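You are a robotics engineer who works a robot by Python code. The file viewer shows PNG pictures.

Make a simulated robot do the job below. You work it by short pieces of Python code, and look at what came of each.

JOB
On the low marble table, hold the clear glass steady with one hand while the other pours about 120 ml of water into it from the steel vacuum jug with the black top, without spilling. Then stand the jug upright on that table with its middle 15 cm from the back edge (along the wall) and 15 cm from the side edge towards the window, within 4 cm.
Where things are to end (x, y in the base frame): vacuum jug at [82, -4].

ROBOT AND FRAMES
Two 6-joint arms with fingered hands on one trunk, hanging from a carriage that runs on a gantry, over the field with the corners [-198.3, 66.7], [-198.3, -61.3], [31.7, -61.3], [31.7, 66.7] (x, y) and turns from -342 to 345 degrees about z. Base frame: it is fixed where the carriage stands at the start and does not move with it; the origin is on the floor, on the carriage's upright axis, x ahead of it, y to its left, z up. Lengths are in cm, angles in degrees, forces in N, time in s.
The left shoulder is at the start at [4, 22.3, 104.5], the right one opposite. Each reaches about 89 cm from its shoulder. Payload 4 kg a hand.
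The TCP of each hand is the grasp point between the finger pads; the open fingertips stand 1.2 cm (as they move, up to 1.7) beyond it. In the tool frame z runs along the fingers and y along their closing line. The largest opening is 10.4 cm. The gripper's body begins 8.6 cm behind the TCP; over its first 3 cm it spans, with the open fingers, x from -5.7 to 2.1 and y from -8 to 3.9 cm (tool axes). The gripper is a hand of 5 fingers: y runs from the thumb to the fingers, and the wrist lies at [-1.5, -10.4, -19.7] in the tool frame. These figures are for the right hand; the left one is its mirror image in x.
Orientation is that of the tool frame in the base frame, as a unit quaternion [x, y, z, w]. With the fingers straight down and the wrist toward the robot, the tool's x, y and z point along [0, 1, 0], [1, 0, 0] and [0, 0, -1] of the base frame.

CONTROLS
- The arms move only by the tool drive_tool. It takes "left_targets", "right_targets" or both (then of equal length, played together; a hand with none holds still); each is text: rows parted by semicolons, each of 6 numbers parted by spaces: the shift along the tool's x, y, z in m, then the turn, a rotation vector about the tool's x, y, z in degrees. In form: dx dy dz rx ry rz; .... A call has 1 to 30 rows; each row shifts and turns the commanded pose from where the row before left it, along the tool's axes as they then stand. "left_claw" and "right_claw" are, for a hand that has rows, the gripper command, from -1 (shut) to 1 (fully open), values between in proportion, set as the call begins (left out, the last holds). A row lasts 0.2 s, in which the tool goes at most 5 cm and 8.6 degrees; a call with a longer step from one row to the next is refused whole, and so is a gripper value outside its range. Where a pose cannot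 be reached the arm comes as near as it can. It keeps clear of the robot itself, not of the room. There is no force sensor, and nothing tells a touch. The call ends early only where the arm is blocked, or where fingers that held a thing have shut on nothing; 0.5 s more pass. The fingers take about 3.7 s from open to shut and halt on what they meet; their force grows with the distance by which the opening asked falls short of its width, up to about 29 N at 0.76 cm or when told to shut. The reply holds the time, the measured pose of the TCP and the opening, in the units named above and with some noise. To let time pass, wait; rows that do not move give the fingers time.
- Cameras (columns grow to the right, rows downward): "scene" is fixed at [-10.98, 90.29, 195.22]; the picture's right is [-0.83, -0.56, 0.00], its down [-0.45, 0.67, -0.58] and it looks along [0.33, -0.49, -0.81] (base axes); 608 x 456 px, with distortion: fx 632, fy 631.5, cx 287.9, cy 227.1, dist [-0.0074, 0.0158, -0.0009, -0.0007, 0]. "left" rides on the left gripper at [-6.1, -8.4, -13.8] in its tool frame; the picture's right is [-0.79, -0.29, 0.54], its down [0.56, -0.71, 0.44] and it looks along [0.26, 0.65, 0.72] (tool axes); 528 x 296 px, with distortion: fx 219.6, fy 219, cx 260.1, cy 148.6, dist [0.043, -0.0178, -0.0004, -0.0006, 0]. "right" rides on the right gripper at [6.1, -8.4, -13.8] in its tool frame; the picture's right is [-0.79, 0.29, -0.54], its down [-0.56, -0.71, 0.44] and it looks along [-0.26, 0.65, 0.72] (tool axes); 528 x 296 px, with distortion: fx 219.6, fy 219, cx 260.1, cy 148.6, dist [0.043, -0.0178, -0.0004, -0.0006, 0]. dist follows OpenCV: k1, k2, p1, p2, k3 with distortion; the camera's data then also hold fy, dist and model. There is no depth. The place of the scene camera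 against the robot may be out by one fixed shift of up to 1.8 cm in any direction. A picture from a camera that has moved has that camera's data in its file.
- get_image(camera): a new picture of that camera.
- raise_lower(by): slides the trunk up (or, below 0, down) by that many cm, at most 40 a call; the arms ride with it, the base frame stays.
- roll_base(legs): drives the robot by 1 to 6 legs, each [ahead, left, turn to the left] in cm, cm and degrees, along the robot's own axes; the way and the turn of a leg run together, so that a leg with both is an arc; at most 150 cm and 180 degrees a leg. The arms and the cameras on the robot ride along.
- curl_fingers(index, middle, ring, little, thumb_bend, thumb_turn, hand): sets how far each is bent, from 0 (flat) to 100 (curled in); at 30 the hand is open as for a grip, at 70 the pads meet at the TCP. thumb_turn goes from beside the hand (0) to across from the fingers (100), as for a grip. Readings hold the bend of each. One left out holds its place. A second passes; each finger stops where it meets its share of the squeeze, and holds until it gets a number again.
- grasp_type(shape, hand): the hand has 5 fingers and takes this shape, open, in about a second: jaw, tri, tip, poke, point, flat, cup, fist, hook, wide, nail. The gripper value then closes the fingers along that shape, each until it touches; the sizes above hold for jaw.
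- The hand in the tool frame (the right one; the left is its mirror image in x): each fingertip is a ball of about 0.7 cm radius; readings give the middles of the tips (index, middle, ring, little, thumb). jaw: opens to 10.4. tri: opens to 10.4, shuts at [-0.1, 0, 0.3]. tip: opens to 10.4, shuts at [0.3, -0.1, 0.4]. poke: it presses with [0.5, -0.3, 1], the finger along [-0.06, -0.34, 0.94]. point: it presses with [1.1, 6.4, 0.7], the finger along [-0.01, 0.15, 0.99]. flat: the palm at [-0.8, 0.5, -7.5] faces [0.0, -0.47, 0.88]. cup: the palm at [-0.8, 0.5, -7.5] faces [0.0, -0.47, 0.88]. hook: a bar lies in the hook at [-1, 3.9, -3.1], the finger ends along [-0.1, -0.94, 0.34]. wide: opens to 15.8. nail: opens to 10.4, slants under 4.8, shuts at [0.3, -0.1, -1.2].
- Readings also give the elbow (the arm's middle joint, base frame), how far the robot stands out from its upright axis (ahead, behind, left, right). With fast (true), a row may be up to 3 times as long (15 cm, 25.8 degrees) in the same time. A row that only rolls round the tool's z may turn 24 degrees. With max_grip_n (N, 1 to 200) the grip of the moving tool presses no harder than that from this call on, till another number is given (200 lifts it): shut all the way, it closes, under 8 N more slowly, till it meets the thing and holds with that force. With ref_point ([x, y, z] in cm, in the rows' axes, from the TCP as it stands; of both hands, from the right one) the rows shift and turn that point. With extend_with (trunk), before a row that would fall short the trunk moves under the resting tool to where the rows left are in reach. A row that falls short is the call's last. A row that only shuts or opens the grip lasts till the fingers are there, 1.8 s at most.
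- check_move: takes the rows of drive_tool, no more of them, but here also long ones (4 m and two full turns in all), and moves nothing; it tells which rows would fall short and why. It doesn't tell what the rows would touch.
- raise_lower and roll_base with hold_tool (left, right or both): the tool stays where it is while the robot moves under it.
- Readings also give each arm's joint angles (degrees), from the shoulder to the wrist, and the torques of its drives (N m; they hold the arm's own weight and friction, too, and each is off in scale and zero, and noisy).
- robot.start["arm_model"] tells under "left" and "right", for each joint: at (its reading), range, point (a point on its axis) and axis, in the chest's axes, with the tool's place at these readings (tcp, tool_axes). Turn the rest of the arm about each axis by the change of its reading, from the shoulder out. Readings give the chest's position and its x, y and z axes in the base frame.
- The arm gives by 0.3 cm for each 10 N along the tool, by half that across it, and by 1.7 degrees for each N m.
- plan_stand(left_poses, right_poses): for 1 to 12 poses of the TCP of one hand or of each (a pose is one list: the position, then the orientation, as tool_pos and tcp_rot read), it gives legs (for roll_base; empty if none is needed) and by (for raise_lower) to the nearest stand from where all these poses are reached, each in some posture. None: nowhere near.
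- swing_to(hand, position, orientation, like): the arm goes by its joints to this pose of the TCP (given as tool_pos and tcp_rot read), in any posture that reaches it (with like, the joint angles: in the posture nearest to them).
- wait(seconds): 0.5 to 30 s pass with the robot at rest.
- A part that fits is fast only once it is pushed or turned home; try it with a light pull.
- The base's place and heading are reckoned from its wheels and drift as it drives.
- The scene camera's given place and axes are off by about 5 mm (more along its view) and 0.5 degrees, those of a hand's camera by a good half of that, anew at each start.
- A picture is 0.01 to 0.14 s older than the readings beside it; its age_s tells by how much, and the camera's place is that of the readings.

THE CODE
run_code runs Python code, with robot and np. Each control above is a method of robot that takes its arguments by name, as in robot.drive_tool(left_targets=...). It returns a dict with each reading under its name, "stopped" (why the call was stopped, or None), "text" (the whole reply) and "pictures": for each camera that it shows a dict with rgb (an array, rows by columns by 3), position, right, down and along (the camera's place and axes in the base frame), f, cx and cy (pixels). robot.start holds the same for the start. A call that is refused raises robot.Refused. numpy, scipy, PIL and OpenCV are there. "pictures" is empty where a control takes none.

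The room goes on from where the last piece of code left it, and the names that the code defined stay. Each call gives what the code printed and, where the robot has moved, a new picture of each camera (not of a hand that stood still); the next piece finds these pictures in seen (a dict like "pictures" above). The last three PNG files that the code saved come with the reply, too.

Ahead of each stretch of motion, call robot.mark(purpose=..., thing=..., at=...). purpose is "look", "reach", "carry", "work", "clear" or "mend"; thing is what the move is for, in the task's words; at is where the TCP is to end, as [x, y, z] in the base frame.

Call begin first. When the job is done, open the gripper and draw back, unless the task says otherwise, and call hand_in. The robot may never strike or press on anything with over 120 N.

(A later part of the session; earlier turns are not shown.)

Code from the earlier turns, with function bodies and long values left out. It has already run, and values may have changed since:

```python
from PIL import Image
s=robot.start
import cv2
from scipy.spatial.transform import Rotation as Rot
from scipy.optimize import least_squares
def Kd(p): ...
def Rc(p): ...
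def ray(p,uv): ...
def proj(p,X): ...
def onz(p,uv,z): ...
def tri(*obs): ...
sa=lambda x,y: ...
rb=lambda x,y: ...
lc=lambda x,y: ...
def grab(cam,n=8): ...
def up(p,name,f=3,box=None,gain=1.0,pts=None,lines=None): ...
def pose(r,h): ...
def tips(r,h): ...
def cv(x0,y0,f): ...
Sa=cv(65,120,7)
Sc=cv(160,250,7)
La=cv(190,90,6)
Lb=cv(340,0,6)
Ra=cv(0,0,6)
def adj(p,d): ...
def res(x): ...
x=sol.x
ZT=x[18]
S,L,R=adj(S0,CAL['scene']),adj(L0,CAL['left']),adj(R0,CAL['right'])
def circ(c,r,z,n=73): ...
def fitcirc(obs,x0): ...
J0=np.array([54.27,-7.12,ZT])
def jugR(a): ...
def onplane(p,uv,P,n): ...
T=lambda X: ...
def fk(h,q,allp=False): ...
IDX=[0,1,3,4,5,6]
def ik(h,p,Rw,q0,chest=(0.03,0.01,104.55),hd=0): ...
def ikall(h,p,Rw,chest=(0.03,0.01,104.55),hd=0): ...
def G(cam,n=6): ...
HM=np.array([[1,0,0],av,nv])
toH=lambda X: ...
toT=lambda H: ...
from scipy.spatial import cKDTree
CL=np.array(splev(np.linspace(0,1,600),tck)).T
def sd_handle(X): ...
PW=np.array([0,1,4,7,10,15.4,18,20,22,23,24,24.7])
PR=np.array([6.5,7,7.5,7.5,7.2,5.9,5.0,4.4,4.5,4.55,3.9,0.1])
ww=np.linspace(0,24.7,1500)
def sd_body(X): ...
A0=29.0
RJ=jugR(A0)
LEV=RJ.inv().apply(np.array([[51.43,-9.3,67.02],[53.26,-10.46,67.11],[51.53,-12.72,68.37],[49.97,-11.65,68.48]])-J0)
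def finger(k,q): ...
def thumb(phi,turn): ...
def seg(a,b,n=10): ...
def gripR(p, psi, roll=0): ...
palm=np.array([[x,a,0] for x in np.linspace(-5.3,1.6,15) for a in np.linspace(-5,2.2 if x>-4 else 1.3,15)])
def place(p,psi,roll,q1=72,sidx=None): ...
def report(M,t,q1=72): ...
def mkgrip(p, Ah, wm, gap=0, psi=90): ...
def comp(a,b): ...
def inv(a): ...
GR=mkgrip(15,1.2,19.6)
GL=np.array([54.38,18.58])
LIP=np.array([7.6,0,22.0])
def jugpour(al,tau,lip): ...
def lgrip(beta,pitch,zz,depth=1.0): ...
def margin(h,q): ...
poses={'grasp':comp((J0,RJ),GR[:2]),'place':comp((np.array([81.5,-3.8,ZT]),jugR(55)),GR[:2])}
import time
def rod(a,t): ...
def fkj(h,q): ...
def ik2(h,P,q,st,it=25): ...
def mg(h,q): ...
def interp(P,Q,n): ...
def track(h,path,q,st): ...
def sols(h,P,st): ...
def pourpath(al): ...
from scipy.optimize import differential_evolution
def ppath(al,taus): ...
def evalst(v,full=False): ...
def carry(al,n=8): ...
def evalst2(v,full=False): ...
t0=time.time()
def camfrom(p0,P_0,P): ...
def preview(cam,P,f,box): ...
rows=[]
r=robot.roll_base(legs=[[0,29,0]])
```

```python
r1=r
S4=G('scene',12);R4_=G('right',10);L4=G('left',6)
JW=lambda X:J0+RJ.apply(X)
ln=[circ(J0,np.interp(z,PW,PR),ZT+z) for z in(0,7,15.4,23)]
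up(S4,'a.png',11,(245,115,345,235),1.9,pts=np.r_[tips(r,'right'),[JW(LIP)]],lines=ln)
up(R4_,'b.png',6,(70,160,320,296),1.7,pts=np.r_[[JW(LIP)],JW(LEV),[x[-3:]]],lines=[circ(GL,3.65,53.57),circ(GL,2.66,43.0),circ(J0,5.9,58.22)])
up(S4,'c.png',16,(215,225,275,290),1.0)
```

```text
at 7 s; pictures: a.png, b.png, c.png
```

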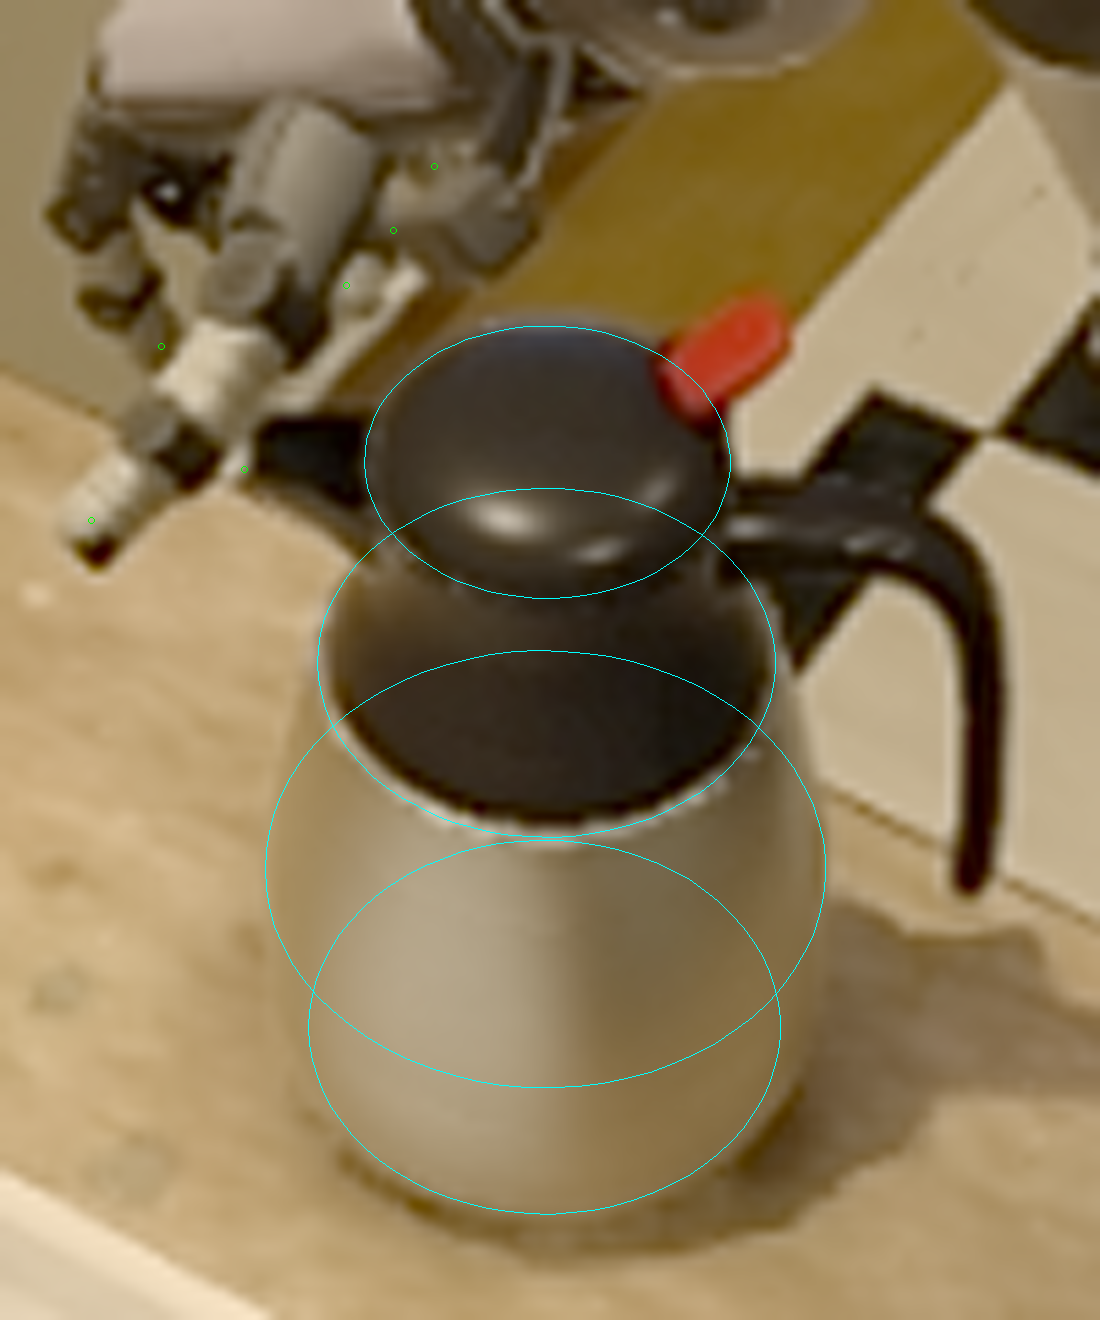

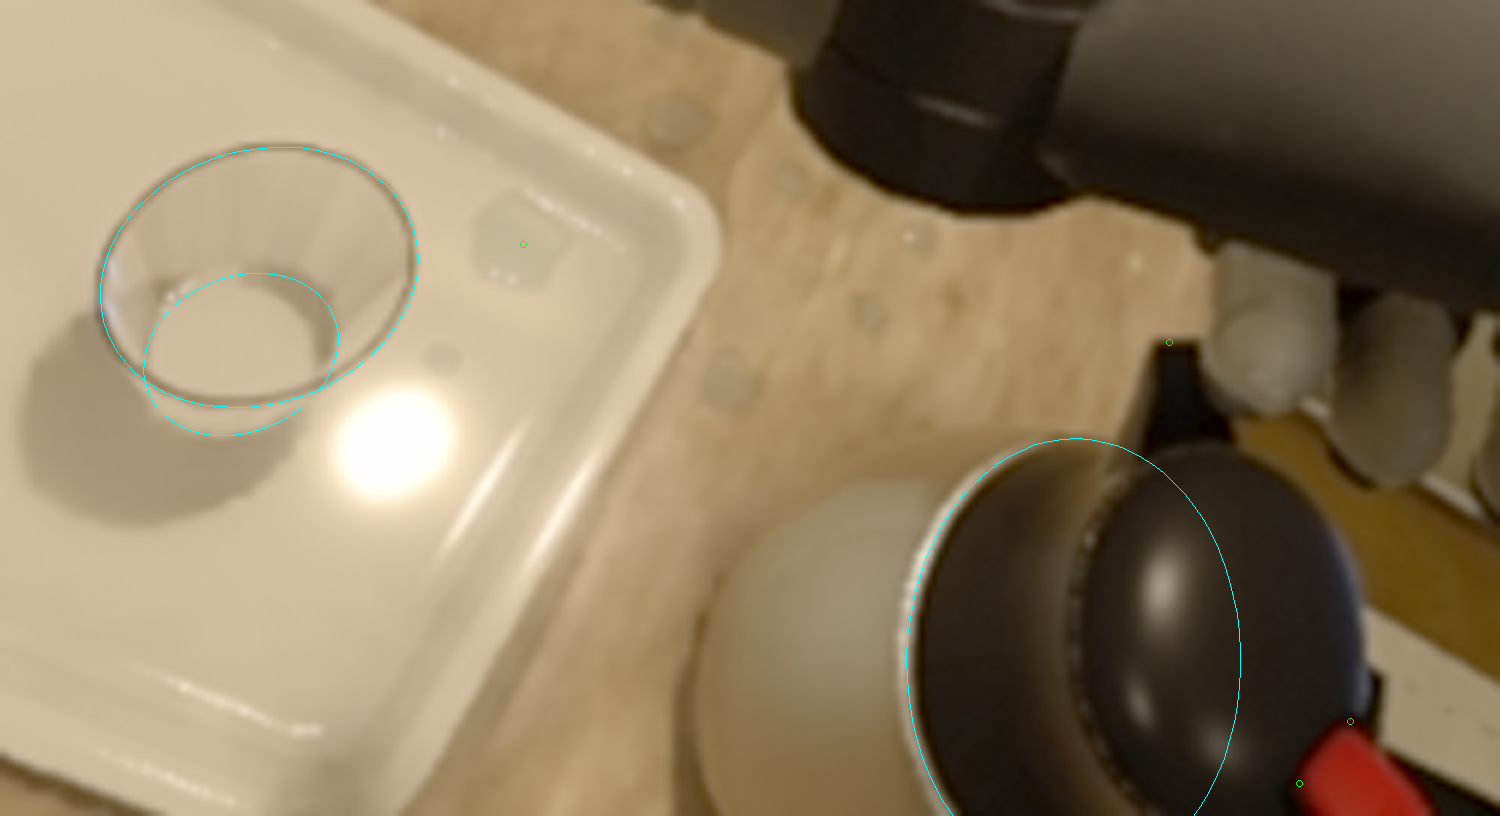

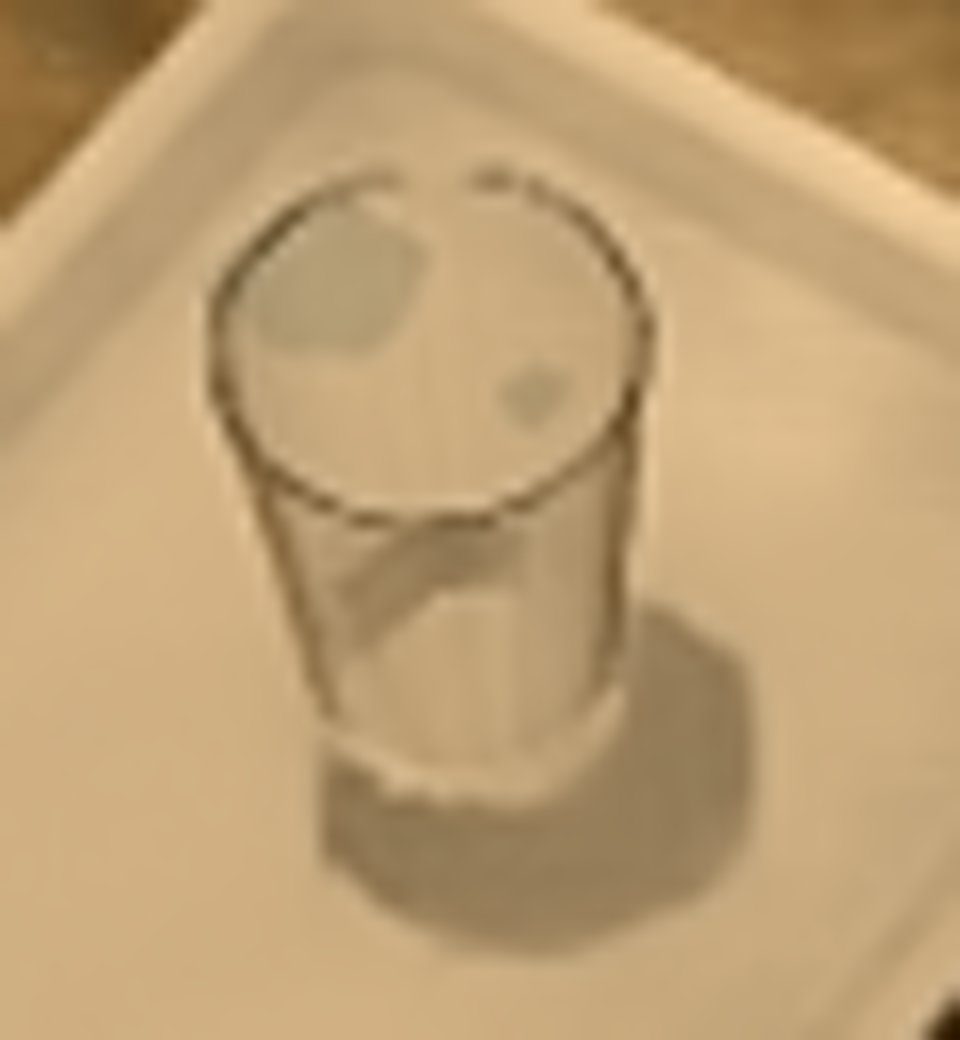

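```python
PR=np.array([6.7,7.3,7.7,7.55,7.2,5.9,5.0,4.4,4.5,4.55,3.9,0.1]);PB=np.c_[np.interp(ww,PW,PR),ww];KB=cKDTree(PB)
GR=mkgrip(17,0.3,19.55)
PG=comp((J0,RJ),GR[:2])
def offH(P,d): return P[0]+P[1].apply(np.array(d)@HM),P[1]
ST=(0.1,28.03,87.04,0);STH=(0.1,28.03,104.54,0)
PRE=offH(PG,[-2,2.8,-8.5])
print(PG[0],PRE[0],((LEV-GR[3])@GR[2]))
qg=ik2('right',PG,[-7,10,114,-54,-46,137],ST);qp=ik2('right',PRE,qg[0],ST);print(qg,qp)
q0=np.array(r['right_joint angles'])[IDX]
HP=np.r_[np.array(r['right_fingertips']),[[6.1,-8.4,-13.8],[-1.5,-10.4,-19.7],[1,4.6,-3.4],[-5,4,-4]]]
for t in np.linspace(0,1,15):
    p_,R_,Pj,_=fkj('right',q0+(qp[0]-q0)*t);X=p_+HP@R_.T+STH[:3]
    print(round(t,2),p_+STH[:3],X[:,2].min().round(1),sd_body(RJ.inv().apply(X-J0)).min().round(1))
```

```text
[ 52.26 -11.43  62.23] [ 46.  -18.1  62.8] [[4.67 0.83 5.74]
 [5.06 2.73 6.71]
 [5.5  3.87 3.84]
 [5.36 2.18 3.  ]]
(array([ -6.04,   9.19, 113.38, -52.97, -47.04, 133.23]), np.float64(5.6516150420423823e-05), np.float64(5.895995048605569)) (array([-22.78,  35.58, 120.29, -47.06, -54.88, 156.37]), np.float64(0.0036800841605351704), np.float64(5.635907199465974))
0.0 [51.73  7.7  84.17] 83.8 20.6
0.07 [53.17 11.4  84.41] 84.4 21.4
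0.14 [53.85 14.77 85.99] 85.3 21.4
0.21 [53.9  17.05 88.67] 84.8 22.7
0.29 [53.59 17.68 91.87] 85.5 25.3
0.36 [53.24 16.49 94.84] 87.7 28.7
0.43 [53.02 13.77 96.88] 91.1 29.2
0.5 [52.96 10.09 97.55] 90.5 24.0
0.57 [52.91  6.09 96.83] 86.0 19.9
0.64 [52.72  2.22 95.05] 83.8 18.8
0.71 [52.29 -1.42 92.66] 83.6 20.6
0.79 [51.56 -5.   90.01] 85.1 22.8
0.86 [50.45 -8.88 87.18] 85.2 19.8
0.93 [ 48.74 -13.27  84.  ] 81.3 16.9
1.0 [ 46.  -18.1  80.3] 77.0 16.0
at 7 s; pictures: none, as the robot has not moved
```

```python
robot.mark(purpose="reach",thing="vacuum jug",at=PG[0].round(1).tolist())
like=np.zeros(7);like[IDX]=qp[0]
r=robot.swing_to(hand='right',position=(PRE[0]+[0,0,17.5]).tolist(),orientation=PRE[1].as_quat().tolist(),like=like.tolist())
def brief(r,hs=('right','left')):
    print('t',r['t'],'stopped',r['stopped'],'chest',r['chest position'])
    for h in hs: print(' ',h,r[h+'_tool_pos'],r[h+'_joint angles'],'tq',r[h+'_joint torques'],'bend',r[h+'_bend'],r[h+'_gripper_width'])
def err(r,h,P):
    Q=pose(r,h);return Q[0]-P[0],np.degrees((Q[1]*P[1].inv()).as_rotvec())
brief(r);e=err(r,'right',(PRE[0]+[0,0,17.5],PRE[1]));print(e)
if r['stopped'] is None and np.linalg.norm(e[0])<.6 and np.linalg.norm(e[1])<2:
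    r=robot.raise_lower(by=-17.5);brief(r);print(err(r,'right',PRE))
```

```text
t 13.8 stopped None chest [0.06, 28.29, 104.7]
  right [46.02, -17.97, 80.23] [-23.2, 68.8, 0.0, 134.1, 155.7, 77.1, -13.8] tq [6.2, 12.65, -0.12, 3.77, -0.96, 0.04, -0.06] bend [55.0, 83.0, 83.0, 83.0, 40.0, 13.0] 10.74
  left [55.41, 56.61, 78.85] [29.2, 3.5, 0.0, 112.9, 3.6, -105.1, 1.5] tq [13.88, 3.37, -1.28, 5.7, -0.51, 0.65, 0.01] bend [30.0, 30.0, 30.0, 30.0, 30.0, 98.0] 10.37
(array([ 0.02,  0.13, -0.07]), array([ 0.26, -0.04,  0.14]))
t 16.6 stopped None chest [-0.02, 28.16, 87.07]
  right [46.07, -17.95, 62.77] [-23.3, 68.9, 0.0, 134.1, 155.7, 77.0, -13.8] tq [5.49, 13.09, 0.5, 3.31, -1.01, 0.02, 0.06] bend [55.0, 83.0, 83.0, 83.0, 40.0, 13.0] 10.74
  left [55.39, 56.66, 61.42] [29.2, 3.5, 0.0, 112.9, 3.6, -105.1, 1.5] tq [13.53, 2.49, -1.33, 5.51, -0.58, 0.72, -0.02] bend [30.0, 30.0, 30.0, 30.0, 30.0, 98.0] 10.37
(array([ 0.07,  0.15, -0.03]), array([ 0.35, -0.03,  0.21]))
at 17 s; pictures: scene, right, left
```

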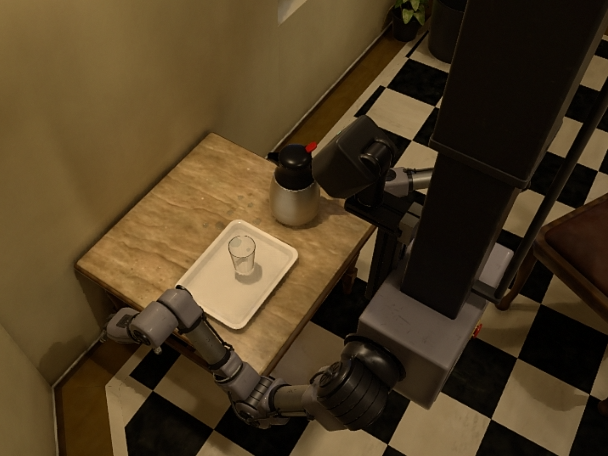

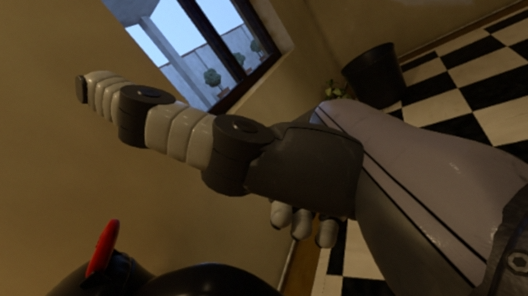

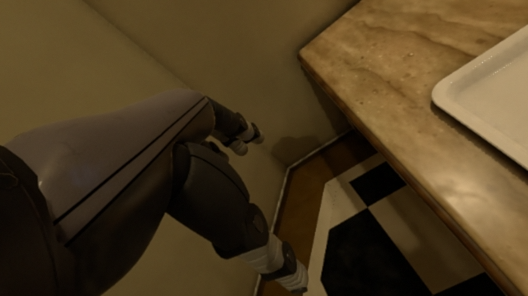

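```python
print(r['text'])
ST=(*r['chest position'],0)
qn=np.array(r['right_joint angles'])[IDX]
print([q.round() for q in sols('right',PRE,ST)],[q.round() for q in sols('right',PG,ST)])
q=qn
for P in interp(PRE,PG,2)+carry(127,14)+ppath(127,(55,70,88)):
    q,e,sv=ik2('right',P,q,ST,40);print(q.round(),round(e,2),round(sv,1))
p_,R_,Pj,_=fkj('right',qp[0]);print(Pj,p_+R_@[6.1,-8.4,-13.8])
def rowsof(P,path):
    o=[]
    for Q in path:
        d=P[1].inv().apply(Q[0]-P[0])/100;rv=np.degrees((P[1].inv()*Q[1]).as_rotvec())
        o.append('%.5f %.5f %.5f %.3f %.3f %.3f'%(*d,*rv));P=Q
    return '; '.join(o)
print(robot.check_move(right_targets=rowsof(PRE,interp(PRE,PG,2)+carry(127,14)+ppath(127,(55,70))))['text'])
R5_=G('right',8)
up(R5_,'a.png',5,(40,170,340,296),2.2,pts=JW(LEV),lines=[JW(np.c_[CL[:,0],0*CL[:,0]+1.15,CL[:,1]])[:300]])
```

```text
t: 16.6
left_tool_pos: [55.39, 56.66, 61.42]
left_tcp_rot: [0.707, 0.707, -0.001, 0.0]
left_gripper_width: 10.37
left_shape: jaw
left_bend: [30.0, 30.0, 30.0, 30.0, 30.0, 98.0]
left_fingertips: [[-1.14, 5.8, 0.28], [1.05, 5.92, 0.44], [3.12, 5.91, 0.01], [5.53, 5.47, -1.77], [-0.04, -5.84, 0.14]]
left_joint angles: [29.2, 3.5, 0.0, 112.9, 3.6, -105.1, 1.5]
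left_joint torques: [13.53, 2.49, -1.33, 5.51, -0.58, 0.72, -0.02]
left_elbow: [23.38, 52.34, 58.57]
right_tool_pos: [46.07, -17.95, 62.77]
right_tcp_rot: [0.791, 0.055, 0.608, 0.041]
right_gripper_width: 10.74
right_shape: fingers
right_bend: [55.0, 83.0, 83.0, 83.0, 40.0, 13.0]
right_fingertips: [[0.74, 2.54, 0.38], [-0.91, -1.28, -2.31], [-2.55, -1.38, -2.64], [-4.09, -1.39, -3.28], [9.98, -2.64, -5.82]]
right_joint angles: [-23.3, 68.9, 0.0, 134.1, 155.7, 77.0, -13.8]
right_joint torques: [5.49, 13.09, 0.5, 3.31, -1.01, 0.02, 0.06]
right_elbow: [1.6, -26.22, 74.6]
trunk travel left (down, up): [-4.3, 75.7]
robot x, y, heading: [0.07, 28.28, -0.1]
stands out: [62.9, 9.4, 34.8, 62.4]
chest position: [-0.02, 28.16, 87.07]
chest axes: [[1.0, -0.0015, 0.0], [0.0015, 1.0, 0.0001], [0.0, -0.0001, 1.0]]
[array([-23.,  36., 120., -47., -55., 157.]), array([-23.,  69., 134., 156.,  77., -14.])] [array([ -6.,   9., 113., -53., -47., 133.]), array([ -7.,  36., 129., 149.,  67., -46.])]
[-14.  51. 132. 153.  72. -33.] 0.0 6.7
[ -7.  36. 129. 149.  67. -46.] 0.0 7.5
[ -3.  41. 133. 155.  74. -48.] 0.0 6.8
[ -3.  47. 130. 162.  67. -45.] 0.0 7.2
[ -2.  52. 127. 168.  59. -44.] 0.0 7.6
[ -1.  55. 123. 174.  50. -45.] 0.0 7.6
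[  1.  57. 118. 182.  40. -50.] 0.01 6.6
[  3.  56. 110. 196.  29. -63.] 0.0 4.5
[  7.  52. 100. 225.  20. -97.] 0.01 2.2
[  12.   45.   91.  255.   23. -136.] 0.0 2.9
[  18.   40.   86.  262.   31. -152.] 0.0 4.3
[  24.   36.   82.  263.   40. -161.] 0.01 5.5
[  29.   32.   78.  262.   48. -169.] 0.0 6.6
[  33.   29.   76.  259.   55. -176.] 0.0 7.4
[  36.   26.   76.  257.   62. -182.] 0.0 8.0
[  37.   23.   77.  254.   67. -190.] 0.0 8.6
[  37.   20.   79.  252.   71. -197.] 0.0 9.2
[  33.   19.   87.  243.   70. -202.] 0.0 9.2
[  29.   15.   98.  231.   70. -206.] 0.01 9.2
[  26.    8.  111.  215.   75. -214.] 0.0 9.1
[[  4.   -15.23   0.  ]
 [  4.   -22.3    0.  ]
 [ -4.05 -42.32 -26.97]
 [  5.98 -40.94 -29.09]
 [ 26.11 -35.94 -22.03]
 [ 30.46 -39.23 -22.7 ]] [ 33.84 -36.9  -16.  ]
right hand would fall short: row 5, 6, 7, 8, 9, 10, 11, 12, 13, 14, 15, 16, 17, 18, 19 (row 5: joint 4 at its end (1 is at the shoulder); short by 0.8 cm and 4.0 degrees; another posture of the arm reaches the last pose; with extend_with the robot looks for a place from which the rows are in reach)
right fingertips at the last pose, as now bent (base frame): [[62.0, 17.0, 67.3], [59.3, 12.7, 67.7], [60.0, 11.4, 68.0], [60.7, 9.9, 68.4], [50.5, 19.7, 70.8]]
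at 17 s; pictures: scene, a.png
```

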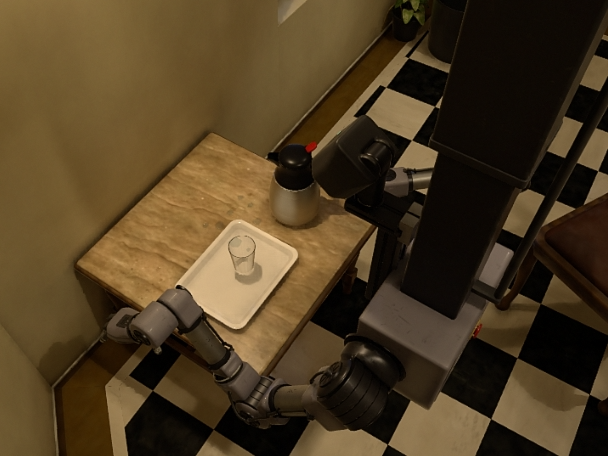

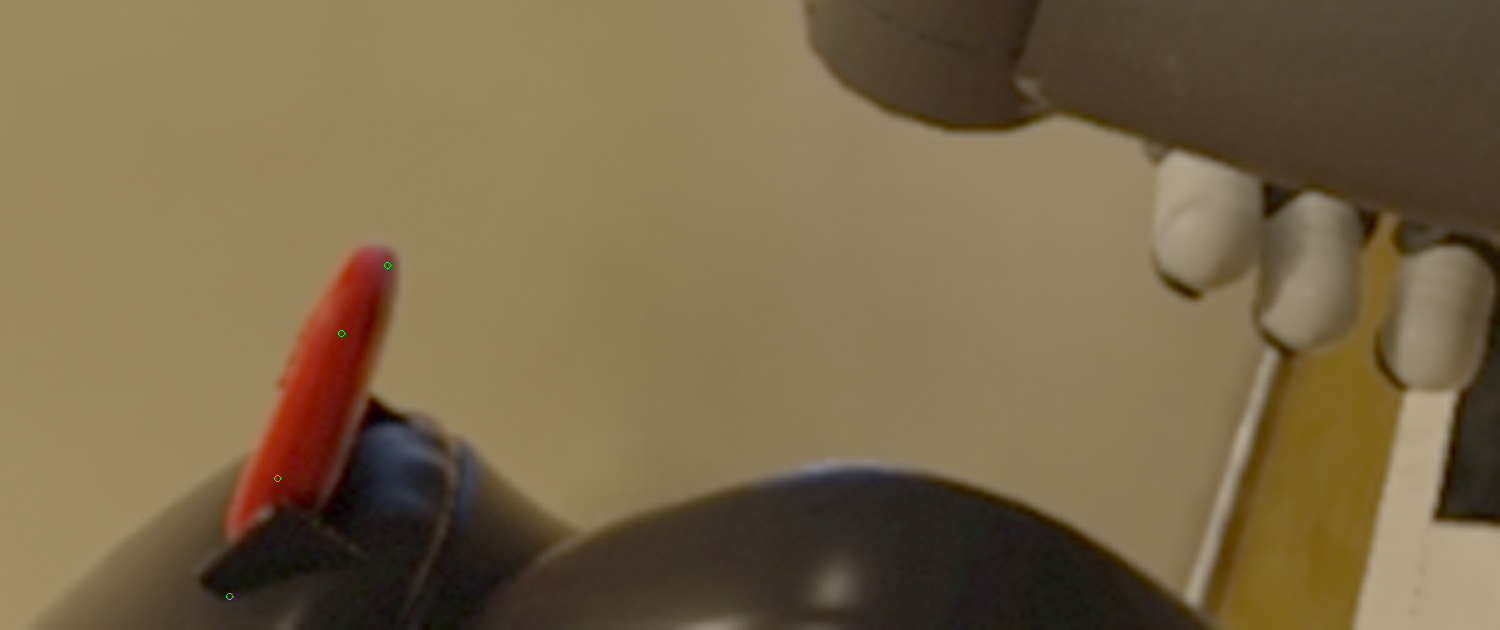

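```python
def detsv(h,q):
    a,b,Pj,A=fkj(h,q);J=np.r_[np.cross(A,a-Pj).T,20*A.T]
    return np.sign(np.linalg.det(J))*np.linalg.svd(J,compute_uv=False)[-1]
GI=inv(GR[:2]);GIm=GI[1].as_matrix()
def jugq(q,st=ST):
    a,b,_,_=fkj('right',q);return a+b@GI[0]+st[:3],b@GIm
qa=ik2('right',comp((J0+[0,0,3],RJ),GR[:2]),[-3,41,133,155,74,-48],ST)[0]
qb=ik2('right',carry(127)[-1],[34,16,102,63,-79,5],ST)[0]
for t in np.linspace(0,1,13):
    q=qa+(qb-qa)*t;p_,M_=jugq(q);print(q.round(),p_,Rot.from_matrix(M_).as_euler('ZYX',degrees=True).round(),round(detsv('right',q),1))
for bz in(95,100,105):
    st=(0,28.2,bz,0);q=np.array([-7,36,129,149,67,-46.]);print(bz)
    for P in carry(127,10):
        q,e,sv=ik2('right',P,q,st,40);print('  ',q.round(),round(e,2),round(detsv('right',q),1))
```

```text
[ -4.  39. 132. 154.  72. -47.] [54.27 -7.12 45.79] [29.  0.  0.] 7.0
[ -1.  37. 129. 146.  60. -43.] [61.1  -7.04 51.66] [ 35.  -8. -10.] 7.6
[  2.  35. 127. 138.  47. -39.] [66.13 -6.02 57.54] [ 43. -13. -21.] 7.1
[  6.  33. 124. 130.  34. -35.] [69.62 -4.09 62.65] [ 52. -14. -32.] 5.7
[  9.  31. 122. 122.  22. -31.] [71.91 -1.46 66.42] [ 62. -11. -41.] 4.0
[ 12.  28. 119. 114.   9. -27.] [73.35  1.49 68.51] [ 70.  -6. -48.] 2.0
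[ 15.  26. 117. 106.  -4. -22.] [74.19  4.34 68.82] [ 77.   2. -51.] 0.1
[ 19.  24. 114.  99. -16. -18.] [74.57  6.64 67.5 ] [ 83.  11. -51.] -1.8
[ 22.  22. 112.  91. -29. -14.] [74.47  8.01 64.87] [ 89.  20. -48.] -3.6
[ 25.  20. 109.  83. -42. -10.] [73.8   8.23 61.41] [ 96.  29. -42.] -5.3
[ 29.  17. 107.  75. -54.  -6.] [72.37  7.2  57.69] [105.  36. -31.] -6.9
[ 32.  15. 104.  67. -67.  -1.] [70.03  5.05 54.27] [115.  40. -17.] -8.3
[ 35.  13. 101.  59. -80.   3.] [66.66  2.03 51.74] [127.  42.   0.] -9.5
95
   [ -9.  31. 125. 144.  61. -44.] 0.0 7.9
   [ -8.  38. 122. 153.  52. -43.] 0.0 8.3
   [ -6.  44. 117. 162.  41. -45.] 0.01 7.7
   [ -3.  47. 109. 175.  28. -54.] 0.0 5.5
   [   2.   44.   93.  223.   11. -105.] 0.01 0.9
   [   8.   35.   82.  275.   19. -168.] 0.0 2.8
   [  16.   32.   76.  275.   31. -176.] 0.02 4.6
   [  23.   29.   72.  270.   42. -183.] 0.0 5.9
   [  28.   25.   70.  264.   52. -190.] 0.0 6.9
   [  31.   22.   70.  259.   59. -198.] 0.0 7.7
   [  31.   19.   73.  255.   66. -208.] 0.0 8.4
100
   [-11.  25. 118. 137.  53. -40.] 0.0 7.6
   [-10.  32. 115. 145.  45. -40.] 0.0 7.4
   [ -7.  37. 111. 155.  34. -43.] 0.01 6.7
   [ -4.  41. 103. 170.  21. -54.] 0.0 4.5
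   [   1.   29.   82.  284.    6. -180.] 0.01 1.2
   [   8.   29.   76.  290.   19. -190.] 0.0 3.3
   [  15.   27.   70.  283.   31. -191.] 0.0 4.7
   [  22.   25.   65.  276.   41. -195.] 0.0 5.8
   [  26.   23.   64.  269.   50. -200.] 0.0 6.6
   [  29.   20.   64.  262.   57. -207.] 0.0 7.3
   [  28.   17.   68.  257.   62. -216.] 0.0 8.0
105
   [-11.  20. 110. 128.  46. -34.] 0.0 6.7
   [-10.  26. 108. 136.  37. -36.] 0.0 6.3
   [ -7.  31. 104. 146.  27. -40.] 0.01 5.3
   [ -4.  35.  96. 162.  14. -52.] 0.0 3.3
   [  1.  38.  91. 162.   6. -50.] 4.36 1.6
   [  6.  25.  91.  65. -18.  34.] 0.0 -2.9
   [ 13.  25.  86.  75. -29.  19.] 0.0 -3.9
   [ 19.  23.  83.  76. -40.   9.] 0.01 -5.1
   [ 23.  19.  81.  72. -50.   0.] 0.0 -6.1
   [ 25.  15.  82.  68. -58.  -9.] 0.0 -7.1
   [ 25.  11.  85.  64. -65. -21.] 0.0 -7.9
at 17 s; pictures: none, as the robot has not moved
```

```python
qe=ik2('right',PRE,qp[0],ST)[0]
def swingstats(qa,qb,n=14,pr_=False):
    pa,pb=fkj('right',qa)[0],fkj('right',qb)[0];dev=0;cl_=99;ln_=0;zmin=999;last=pa
    for t in np.linspace(0,1,n):
        p_,R_,Pj,_=fkj('right',qa+(qb-qa)*t);X=p_+HP@R_.T+ST[:3];Xj=RJ.inv().apply(X-J0)
        c=min(sd_body(Xj).min(),sd_handle(Xj).min(),np.linalg.norm(Xj-[-5,-2.5,25.3],axis=1).min()-1.3,X[:,2].min()-ZT-5)
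        dev=max(dev,np.linalg.norm(p_-pa-(pb-pa)*t));cl_=min(cl_,c-min(4,.35*np.linalg.norm(p_+ST[:3]-PRE[0])));ln_+=np.linalg.norm(p_-last);last=p_;zmin=min(zmin,p_[2])
        if pr_: print(round(t,2),p_+ST[:3],round(c,1))
    return dev,cl_,ln_,min(pa[2],pb[2])-zmin
print(swingstats(qn,qe,14,True))
def cost(qm):
    a=swingstats(qn,qm,10);b=swingstats(qm,qe,10)
    return a[2]+b[2]+sum(20*max(0,k[0]-15)+30*max(0,2.0-k[1])+20*max(0,k[3]-2.5) for k in(a,b))+20*max(0,2+detsv('right',qm))+.15*(np.abs(qm-qn).max()+np.abs(qm-qe).max())
so=differential_evolution(cost,[(-45,10),(25,85),(110,138),(-60,150),(-50,10),(-20,160)],maxiter=25,popsize=8,seed=0,polish=False)
qm=so.x;print(qm,so.fun,detsv('right',qm));print(swingstats(qn,qm,12,True));print(swingstats(qm,qe,12,True))
```

```text
0.0 [ 46.05 -17.95  62.84] 3.8
0.08 [ 48.26 -16.07  67.58] 2.7
0.15 [ 48.98 -13.31  71.43] 2.7
0.23 [ 48.73 -10.02  73.83] 2.8
0.31 [48.05 -6.65 74.56] 1.0
0.38 [47.4  -3.7  73.68] 1.6
0.46 [47.08 -1.6  71.5 ] 0.8
0.54 [47.21 -0.7  68.5 ] -0.1
0.62 [47.72 -1.21 65.24] -0.1
0.69 [48.41 -3.15 62.31] -0.5
0.77 [48.93 -6.33 60.27] -1.8
0.85 [ 48.93 -10.33  59.55] -0.2
0.92 [ 48.03 -14.51  60.41] 0.5
1.0 [ 46.  -18.1  62.8] 3.9
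(np.float64(18.603934043657983), np.float64(-5.756745587236006), np.float64(51.206392628832795), np.float64(3.251970078060552))
[  9.99  63.82 110.74  -2.48 -23.15  13.12] 148.77894971648976 -1.7599611594837743
0.0 [ 46.05 -17.95  62.84] 3.8
0.09 [ 49.61 -17.12  69.23] 4.9
0.18 [ 51.66 -15.31  74.95] 4.7
0.27 [ 52.69 -12.91  79.36] 6.8
0.36 [ 53.25 -10.44  82.18] 9.6
0.45 [53.83 -8.5  83.47] 11.8
0.55 [54.75 -7.6  83.63] 13.3
0.64 [56.08 -8.12 83.23] 13.4
0.73 [ 57.65 -10.19  82.94] 12.3
0.82 [ 59.06 -13.68  83.34] 9.7
0.91 [ 59.85 -18.21  84.8 ] 9.0
1.0 [ 59.56 -23.19  87.45] 11.3
(np.float64(15.233112074502964), np.float64(0.6555574465753713), np.float64(44.683444829557736), np.float64(0.0))
0.0 [ 59.56 -23.19  87.45] 11.3
0.09 [ 59.27 -22.4   83.67] 8.9
0.18 [ 58.75 -21.57  80.19] 7.3
0.27 [ 58.01 -20.74  77.02] 6.5
0.36 [ 57.09 -19.96  74.19] 6.2
0.45 [ 56.02 -19.26  71.67] 6.1
0.55 [ 54.78 -18.67  69.48] 5.8
0.64 [ 53.4  -18.23  67.6 ] 5.1
0.73 [ 51.84 -17.95  66.01] 5.2
0.82 [ 50.11 -17.84  64.69] 4.7
0.91 [ 48.17 -17.9   63.63] 3.9
1.0 [ 46.  -18.1  62.8] 3.9
(np.float64(5.513757278802574), np.float64(1.9736118196570671), np.float64(30.670722246955552), np.float64(0.0))
at 17 s; pictures: none, as the robot has not moved
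```

```python
for qm in([0,56,118,5,-30,45],[0,58,118,0,-32,40],[-5,56,120,0,-30,60],[2,55,116,10,-32,35]):
    qm=np.array(qm,float);p_,R_,_,_=fkj('right',qm);PM=(p_+ST[:3],Rot.from_matrix(R_))
    print(qm,PM[0],round(detsv('right',qm),1),np.degrees((PM[1].inv()*PRE[1]).magnitude()).round())
    for q in sols('right',PM,ST): print('  ',q.round(),np.round(swingstats(qn,q,20),1))
    m,sv,qs=track('right',interp(PM,PRE,12),qm,ST);print('   back',m,sv,qs[-1].round())
```

```text
[  0.  56. 118.   5. -30.  45.] [ 57.76 -15.75  74.46] -3.1 91.0
   [ -0.  56. 118.   5. -30.  45.] [16.1 -1.3 41.2  0. ]
   back 15.466586561312312 1.5847118710881083 [-23.  36. 120. -47. -55. 157.]
[  0.  58. 118.   0. -32.  40.] [ 57.56 -17.58  75.78] -2.6 100.0
   [ -0.  58. 118.  -0. -32.  40.] [16.6 -1.1 43.   0. ]
   back 15.46684710010723 1.3695906773316324 [-23.  36. 120. -47. -55. 157.]
[ -5.  56. 120.   0. -30.  60.] [ 56.2  -13.81  72.16] -2.7 82.0
   [ -5.  56. 120.  -0. -30.  60.] [16.3 -1.5 41.4  0. ]
   back 15.466229560353952 1.5365575165217007 [-23.  36. 120. -47. -55. 157.]
[  2.  55. 116.  10. -32.  35.] [ 58.45 -17.62  73.31] -3.8 95.0
   [  2.  55. 116.  10. -32.  35.] [16.3 -1.3 41.   0. ]
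   [   3.   81.  109. -159.   24. -129.] [32.7 -3.8 93.1  0. ]
   back 15.466271311087809 1.7924180866629966 [-23.  36. 120. -47. -55. 157.]
at 17 s; pictures: none, as the robot has not moved
```

```python
def cost(qm):
    a=swingstats(qn,qm,12);b=swingstats(qm,qe,8)
    svm=max(detsv('right',qm+(qe-qm)*t) for t in(0,.25,.5,.75))
    return a[2]+b[2]+sum(20*max(0,k[0]-17)+30*max(0,.7-k[1]) for k in(a,b))+30*max(0,3.3+svm)+.15*(np.abs(qm-qn).max()+np.abs(qm-qe).max())
so=differential_evolution(cost,[(-45,25),(25,85),(95,138),(-60,100),(-70,-10),(-20,160)],maxiter=40,popsize=8,seed=0,polish=False)
qm=so.x;print(qm,so.fun,[round(detsv('right',qm+(qe-qm)*t),1) for t in np.linspace(0,1,7)]);print(swingstats(qn,qm,12,True));print(swingstats(qm,qe,8,True))
p_,R_,_,_=fkj('right',qm);PM=(p_+ST[:3],Rot.from_matrix(R_))
for q in sols('right',PM,ST): print('  ',q.round(),np.round(swingstats(qn,q,20),1))
```

```text
[  1.29  52.69  95.69  35.39 -16.81  92.81] 83.11268968018608 [np.float64(-3.3), np.float64(-4.5), np.float64(-5.6), np.float64(-5.8), np.float64(-5.6), np.float64(-5.5), np.float64(-5.7)]
0.0 [ 46.05 -17.95  62.84] 3.8
0.09 [ 49.02 -18.26  67.05] 4.6
0.18 [ 51.03 -18.01  70.73] 5.0
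0.27 [ 52.38 -17.35  73.54] 4.7
0.36 [ 53.39 -16.48  75.28] 4.8
0.45 [ 54.3  -15.66  75.91] 4.9
0.55 [ 55.28 -15.18  75.5 ] 5.1
0.64 [ 56.39 -15.27  74.22] 5.4
0.73 [ 57.61 -16.12  72.28] 6.2
0.82 [ 58.82 -17.83  69.93] 7.6
0.91 [ 59.87 -20.44  67.45] 10.0
1.0 [ 60.56 -23.86  65.09] 13.1
(np.float64(13.142275386958987), np.float64(0.7208741291429286), np.float64(32.540152731770036), np.float64(0.0))
0.0 [ 60.56 -23.86  65.09] 13.1
0.14 [ 59.17 -22.07  62.22] 10.1
0.29 [ 57.54 -20.78  60.1 ] 7.6
0.43 [ 55.72 -19.9   58.84] 5.5
0.57 [ 53.71 -19.3   58.49] 4.0
0.71 [ 51.47 -18.89  59.06] 3.6
0.86 [ 48.93 -18.53  60.52] 4.2
1.0 [ 46.  -18.1  62.8] 3.9
(np.float64(5.655435586547499), np.float64(0.8393053087545526), np.float64(20.176814988758895), np.float64(4.316894162987147))
   [  1.  53.  96.  35. -17.  93.] [13.2  0.7 32.6  0. ]
   [   3.   55.   77.  -69.   13. -162.] [19.6  0.4 46.7  0. ]
at 17 s; pictures: none, as the robot has not moved
```

```python
robot.mark(purpose="mend",thing="vacuum jug",at=PM[0].round(1).tolist())
like=np.zeros(7);like[IDX]=qm
r=robot.swing_to(hand='right',position=PM[0].tolist(),orientation=PM[1].as_quat().tolist(),like=like.tolist())
brief(r);print(err(r,'right',PM))
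```

```text
t 19.6 stopped None chest [-0.03, 28.14, 87.02]
  right [60.51, -23.9, 65.09] [1.4, 52.7, 0.0, 95.8, 35.3, -17.2, 92.8] tq [11.2, 15.43, -0.15, 5.11, -1.07, 1.04, -0.01] bend [55.0, 83.0, 83.0, 83.0, 40.0, 13.0] 10.74
  left [55.43, 56.58, 61.25] [29.2, 3.5, 0.0, 112.9, 3.6, -105.1, 1.5] tq [13.81, 3.35, -1.25, 5.74, -0.54, 0.64, 0.01] bend [30.0, 30.0, 30.0, 30.0, 30.0, 98.0] 10.37
(array([-0.05, -0.04, -0.  ]), array([-0.14,  0.28, -0.15]))
at 20 s; pictures: scene, right
```

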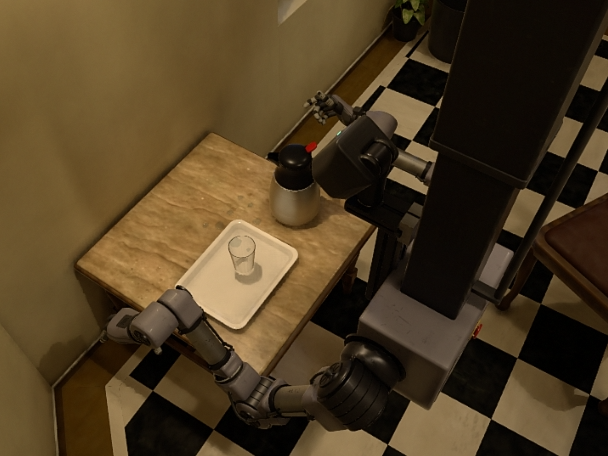

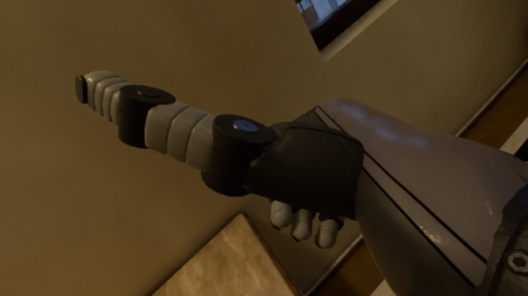

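```python
def fingq(k,tip):
    return least_squares(lambda v:finger(k,(v[0],v[1],.65*v[1]))[3,1:]-tip[1:],[60,50]).x
def handcaps(r):
    tp=toH(r['right_fingertips']);pts=[];rad=[];lab=[]
    for k,t in zip('imrl',tp):
        v=fingq(k,t);P=finger(k,(v[0],v[1],.65*v[1]));P[:,0]=np.linspace(P[0,0],t[0],4)
        for j,rr in enumerate((.9,.8,.72)):
            pts+=list(seg(P[j],P[j+1],7));rad+=[rr]*7;lab+=[k+str(j)]*7
    Bt=np.array([.3,-4,-.4]);pts+=list(seg(Bt,tp[4],15));rad+=list(np.interp(np.arange(15),[0,5,8,14],[1.6,1.6,1.2,.9]));lab+=['th']*15
    pts+=list(palm-[0,0,1.]);rad+=[1.]*len(palm);lab+=['palm']*len(palm)
    pts+=[toH([6.1,-8.4,-13.8]),toH([-1.5,-10.4,-19.7]),toH([-1.5,-6,-13.8])];rad+=[2.5,5,4];lab+=['cam','wr','wr']
    return toT(np.array(pts)),np.array(rad),np.array(lab)
for k,t in zip('imrl',toH(r['right_fingertips'])): print(k,fingq(k,t))
for k,t in zip('imrl',toH([[.6,.7,.4],[-1,.7,.4],[-2.6,.8,0],[-4.5,.9,-1.2]])): print(k,'70',fingq(k,t))
HC=handcaps(r)
LP=np.array([LEV[0]*(1-a)*(1-b)+LEV[1]*a*(1-b)+LEV[2]*a*b+LEV[3]*(1-a)*b for a in np.linspace(.08,.92,8) for b in np.linspace(.05,.93,10)]);KL=cKDTree(LP)
def clear(P,JP=None,HC_=None):
    JP=JP or (J0,RJ);pts,rad,lab=HC_ or HC
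    X=JP[1].inv().apply(P[0]+P[1].apply(pts)-JP[0]);o=[]
    for d in(sd_handle(X)-rad,sd_body(X)-rad,KL.query(X)[0]-.25-rad): o.append((round(float(d.min()),2),str(lab[d.argmin()])))
    return o
def spline(keys,n):
    # smooth path through poses, even in combined length, eased at both ends
    from scipy.interpolate import PchipInterpolator
    Rref=keys[0][1];X=np.array([np.r_[k[0],(k[1]*Rref.inv()).as_rotvec()*25] for k in keys])
    d=np.r_[0,np.cumsum(np.linalg.norm(np.diff(X,axis=0),axis=1))]
    f=PchipInterpolator(d,X);t=np.arange(1,n+1)/n;t=.35*t+.65*(t*t*(3-2*t))
    return [(v[:3],Rot.from_rotvec(v[3:]/25)*Rref) for v in f(t*d[-1])]
def PQ(q,h='right'):
    p_,R_,_,_=fkj(h,q);return p_+ST[:3],Rot.from_matrix(R_)
E1=offH(PG,[-1.0,3.0,-5.0]);E2=offH(PG,[-.9,2.3,-1.9]);E3=offH(PG,[-.4,.3,-1.0])
path=spline([PM,PQ(qm+(qe-qm)*.4),offH(PG,[-1.5,4.2,-7]),E1],20)
q=qm
for P in path+spline([E1,E2,E3,PG],12):
    q,e,sv=ik2('right',P,q,ST);print(P[0],q.round(),round(sv,1),clear(P))
PL=comp((np.array([81.5,-3.8,ZT]),jugR(72)),GR[:2])
print(robot.check_move(right_targets=rowsof(PM,path[3::4]+[PG]+carry(127,12)+ppath(127,(55,70,80,88,70,42))+interp(carry(127)[-1],PL,4)))['text'])
```

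```text
i [49.25 27.71]
m [67.35 62.29]
r [69.24 58.77]
l [72.11 46.48]
i 70 [72.04 11.16]
m 70 [57.86 36.99]
r 70 [58.97 31.81]
l 70 [66.87 10.95]
[ 60.31 -23.56  64.52] [  1.  52.  96.  33. -18.  95.] 3.5 [(10.63, 'wr'), (11.97, 'r2'), (10.68, 'cam')]
[ 59.96 -23.14  63.73] [ -0.  52.  97.  30. -19.  97.] 3.8 [(9.92, 'wr'), (11.27, 'r2'), (10.05, 'cam')]
[ 59.51 -22.64  62.79] [ -1.  51.  98.  26. -21. 100.] 4.1 [(9.06, 'wr'), (10.43, 'r2'), (9.28, 'cam')]
[ 58.97 -22.06  61.77] [ -3.  50.  99.  21. -23. 103.] 4.5 [(8.06, 'wr'), (9.51, 'm2'), (8.43, 'cam')]
[ 58.35 -21.47  60.76] [ -4.  49. 101.  17. -25. 106.] 5.0 [(7.01, 'wr'), (8.52, 'm2'), (7.56, 'th')]
[ 57.65 -20.89  59.87] [ -5.  47. 102.  12. -28. 110.] 5.4 [(6.0, 'wr'), (7.64, 'm2'), (6.56, 'th')]
[ 56.89 -20.4   59.24] [ -7.  46. 104.   7. -30. 114.] 5.7 [(5.13, 'wr'), (6.91, 'm2'), (5.66, 'th')]
[ 56.06 -20.03  59.02] [ -8.  46. 105.   2. -32. 119.] 5.8 [(4.53, 'wr'), (6.45, 'm2'), (4.93, 'th')]
[ 55.07 -19.79  59.18] [-11.  46. 107.  -5. -34. 125.] 5.6 [(4.21, 'wr'), (6.23, 'm2'), (4.36, 'th')]
[ 53.89 -19.63  59.59] [-13.  45. 109. -13. -37. 134.] 5.2 [(4.16, 'wr'), (6.21, 'm2'), (4.04, 'th')]
[ 52.61 -19.52  60.17] [-15.  44. 111. -21. -40. 141.] 5.0 [(4.44, 'wr'), (6.41, 'm2'), (4.17, 'th')]
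[ 51.36 -19.42  60.83] [-17.  43. 113. -29. -44. 147.] 5.1 [(4.71, 'th'), (6.78, 'm2'), (4.75, 'th')]
[ 50.22 -19.33  61.48] [-18.  41. 114. -35. -47. 150.] 5.3 [(4.69, 'r2'), (7.2, 'm2'), (5.34, 'th')]
[ 49.29 -19.21  62.05] [-18.  38. 116. -39. -50. 152.] 5.5 [(4.2, 'r2'), (7.59, 'm2'), (5.93, 'th')]
[ 48.62 -19.04  62.48] [-18.  36. 116. -42. -52. 153.] 5.8 [(3.85, 'r2'), (7.85, 'm2'), (6.42, 'th')]
[ 48.21 -18.84  62.74] [-18.  35. 117. -44. -53. 153.] 5.9 [(3.57, 'r2'), (7.94, 'm2'), (6.7, 'th')]
[ 48.06 -18.61  62.84] [-18.  34. 117. -45. -53. 153.] 6.0 [(3.32, 'r2'), (7.86, 'm2'), (6.75, 'th')]
[ 48.3  -18.06  62.83] [-17.  32. 117. -46. -53. 151.] 6.1 [(2.78, 'r2'), (7.32, 'm2'), (6.36, 'th')]
[ 48.85 -17.17  62.78] [-15.  28. 117. -46. -52. 147.] 6.2 [(1.96, 'r2'), (6.33, 'm2'), (5.64, 'th')]
[ 49.28 -16.51  62.74] [-14.  26. 116. -47. -51. 145.] 6.2 [(1.34, 'l2'), (5.58, 'm2'), (5.14, 'th')]
[ 49.59 -16.38  62.61] [-13.  25. 116. -47. -51. 144.] 6.2 [(1.27, 'l2'), (5.25, 'm2'), (4.79, 'th')]
[ 50.05 -16.16  62.44] [-12.  24. 115. -47. -50. 143.] 6.2 [(1.22, 'l2'), (4.75, 'm2'), (4.28, 'th')]
[ 50.58 -15.84  62.25] [-11.  22. 114. -48. -50. 142.] 6.1 [(1.2, 'l2'), (4.14, 'm2'), (3.7, 'th')]
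[ 51.08 -15.43  62.08] [-10.  20. 113. -48. -49. 141.] 6.1 [(1.23, 'l2'), (3.48, 'm2'), (3.17, 'th')]
[ 51.44 -14.93  61.96] [ -9.  19. 113. -49. -48. 140.] 6.1 [(1.27, 'l2'), (2.86, 'm2'), (2.83, 'th')]
[ 51.56 -14.37  61.93] [ -8.  17. 113. -50. -48. 139.] 6.0 [(1.21, 'l2'), (2.37, 'm2'), (2.8, 'th')]
[ 51.53 -13.67  61.97] [ -8.  16. 113. -50. -48. 138.] 6.0 [(1.12, 'l2'), (1.91, 'm2'), (3.05, 'th')]
[ 51.49 -12.92  62.06] [ -8.  14. 114. -51. -48. 137.] 6.0 [(0.82, 'l1'), (1.47, 'm2'), (3.44, 'th')]
[ 51.47 -12.31  62.13] [ -8.  12. 114. -52. -48. 135.] 5.9 [(0.27, 'l0'), (1.14, 'm2'), (3.82, 'th')]
[ 51.63 -11.89  62.18] [ -7.  11. 114. -52. -47. 135.] 5.9 [(-0.11, 'l0'), (0.79, 'm2'), (3.99, 'th')]
[ 51.99 -11.6   62.21] [ -6.  10. 113. -53. -47. 134.] 5.9 [(-0.32, 'l0'), (0.36, 'm2'), (3.93, 'th')]
[ 52.26 -11.43  62.23] [ -6.   9. 113. -53. -47. 133.] 5.9 [(-0.41, 'l0'), (0.06, 'm2'), (3.86, 'th')]
right hand would fall short: row 23 (row 23: the arm would meet the robot's body; short by 1.3 cm and 6.0 degrees; another posture of the arm reaches the last pose; with extend_with the robot looks for a place from which the rows are in reach)
right fingertips at the last pose, as now bent (base frame): [[85.1, -9.7, 63.2], [80.3, -9.2, 61.7], [79.8, -9.8, 60.3], [79.3, -10.7, 58.9], [77.9, -7.6, 72.9]]
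at 20 s; pictures: scene
```

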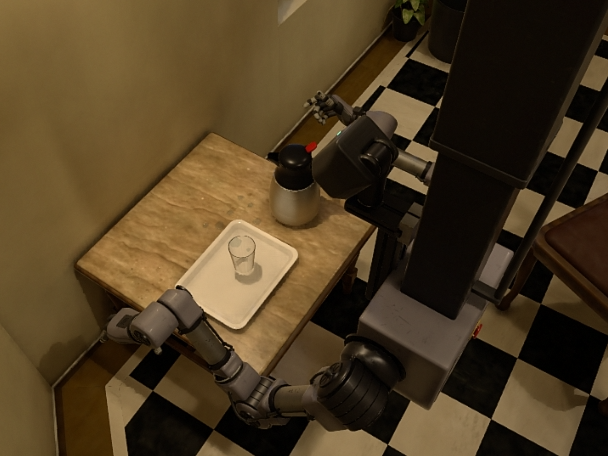

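```python
GR=mkgrip(14,-0.1,19.45,gap=.1);PG=comp((J0,RJ),GR[:2])
E1=offH(PG,[-1.0,3.0,-5.0]);E2=offH(PG,[-.9,2.1,-2.0]);E3=offH(PG,[-.4,.3,-1.0])
path=spline([PM,PQ(qm+(qe-qm)*.4),offH(PG,[-1.3,4.4,-5.2]),E2],22)
print([min(c[0] for c in clear(P)) for P in path],clear(PG),track('right',path,qm,ST)[:2])
CMD={'right':PM,'left':pose(r,'left')}
def stepmax(P,path):
    a=[P]+path
    return round(max(np.linalg.norm(y[0]-x[0]) for x,y in zip(a,a[1:])),2),round(max(np.degrees((x[1].inv()*y[1]).magnitude()) for x,y in zip(a,a[1:])),2)
def drive(right=None,left=None,**kw):
    global r
    if right: kw['right_targets']=rowsof(CMD['right'],right)
    if left: kw['left_targets']=rowsof(CMD['left'],left)
    r=robot.drive_tool(**kw)
    if right: CMD['right']=right[-1]
    if left: CMD['left']=left[-1]
    if r['stopped']: print('STOPPED',r['text'])
    return r
print(stepmax(PM,path))
robot.mark(purpose="reach",thing="vacuum jug",at=PG[0].round(1).tolist())
drive(right=path);brief(r);print(err(r,'right',E2))
R6=G('right',8)
def hl(JP,v): return JP[0]+JP[1].apply(np.c_[CL[:,0],0*CL[:,0]+v,CL[:,1]])[:450]
up(R6,'a.png',5,(80,100,400,296),2.4,pts=JW(LEV),lines=[hl((J0,RJ),1.15)])
```

```text
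[10.67, 10.04, 9.27, 8.38, 7.41, 6.45, 5.55, 4.82, 4.33, 3.99, 3.85, 3.93, 4.11, 4.14, 4.13, 3.71, 3.35, 3.01, 2.31, 1.61, 1.25, 1.27] [(-0.01, 'l0'), (0.32, 'm2'), (3.67, 'th')] (np.float64(16.829928682247527), np.float64(3.47667403705672))
(np.float64(1.24), np.float64(4.86))
t 24.6 stopped None chest [-0.04, 28.15, 87.02]
  right [51.27, -14.81, 61.87] [-9.5, 18.9, 0.0, 111.9, -51.6, -46.6, 145.6] tq [7.03, 6.98, 0.08, 7.65, -1.11, 0.63, -0.05] bend [55.0, 83.0, 83.0, 83.0, 40.0, 13.0] 10.74
  left [55.43, 56.6, 61.25] [29.2, 3.5, 0.0, 112.9, 3.6, -105.1, 1.5] tq [13.83, 3.59, -1.26, 5.83, -0.46, 0.62, 0.04] bend [30.0, 30.0, 30.0, 30.0, 30.0, 98.0] 10.37
(array([-0.1 , -0.03, -0.07]), array([-0.03,  0.05,  0.16]))
at 25 s; pictures: scene, right, a.png
```

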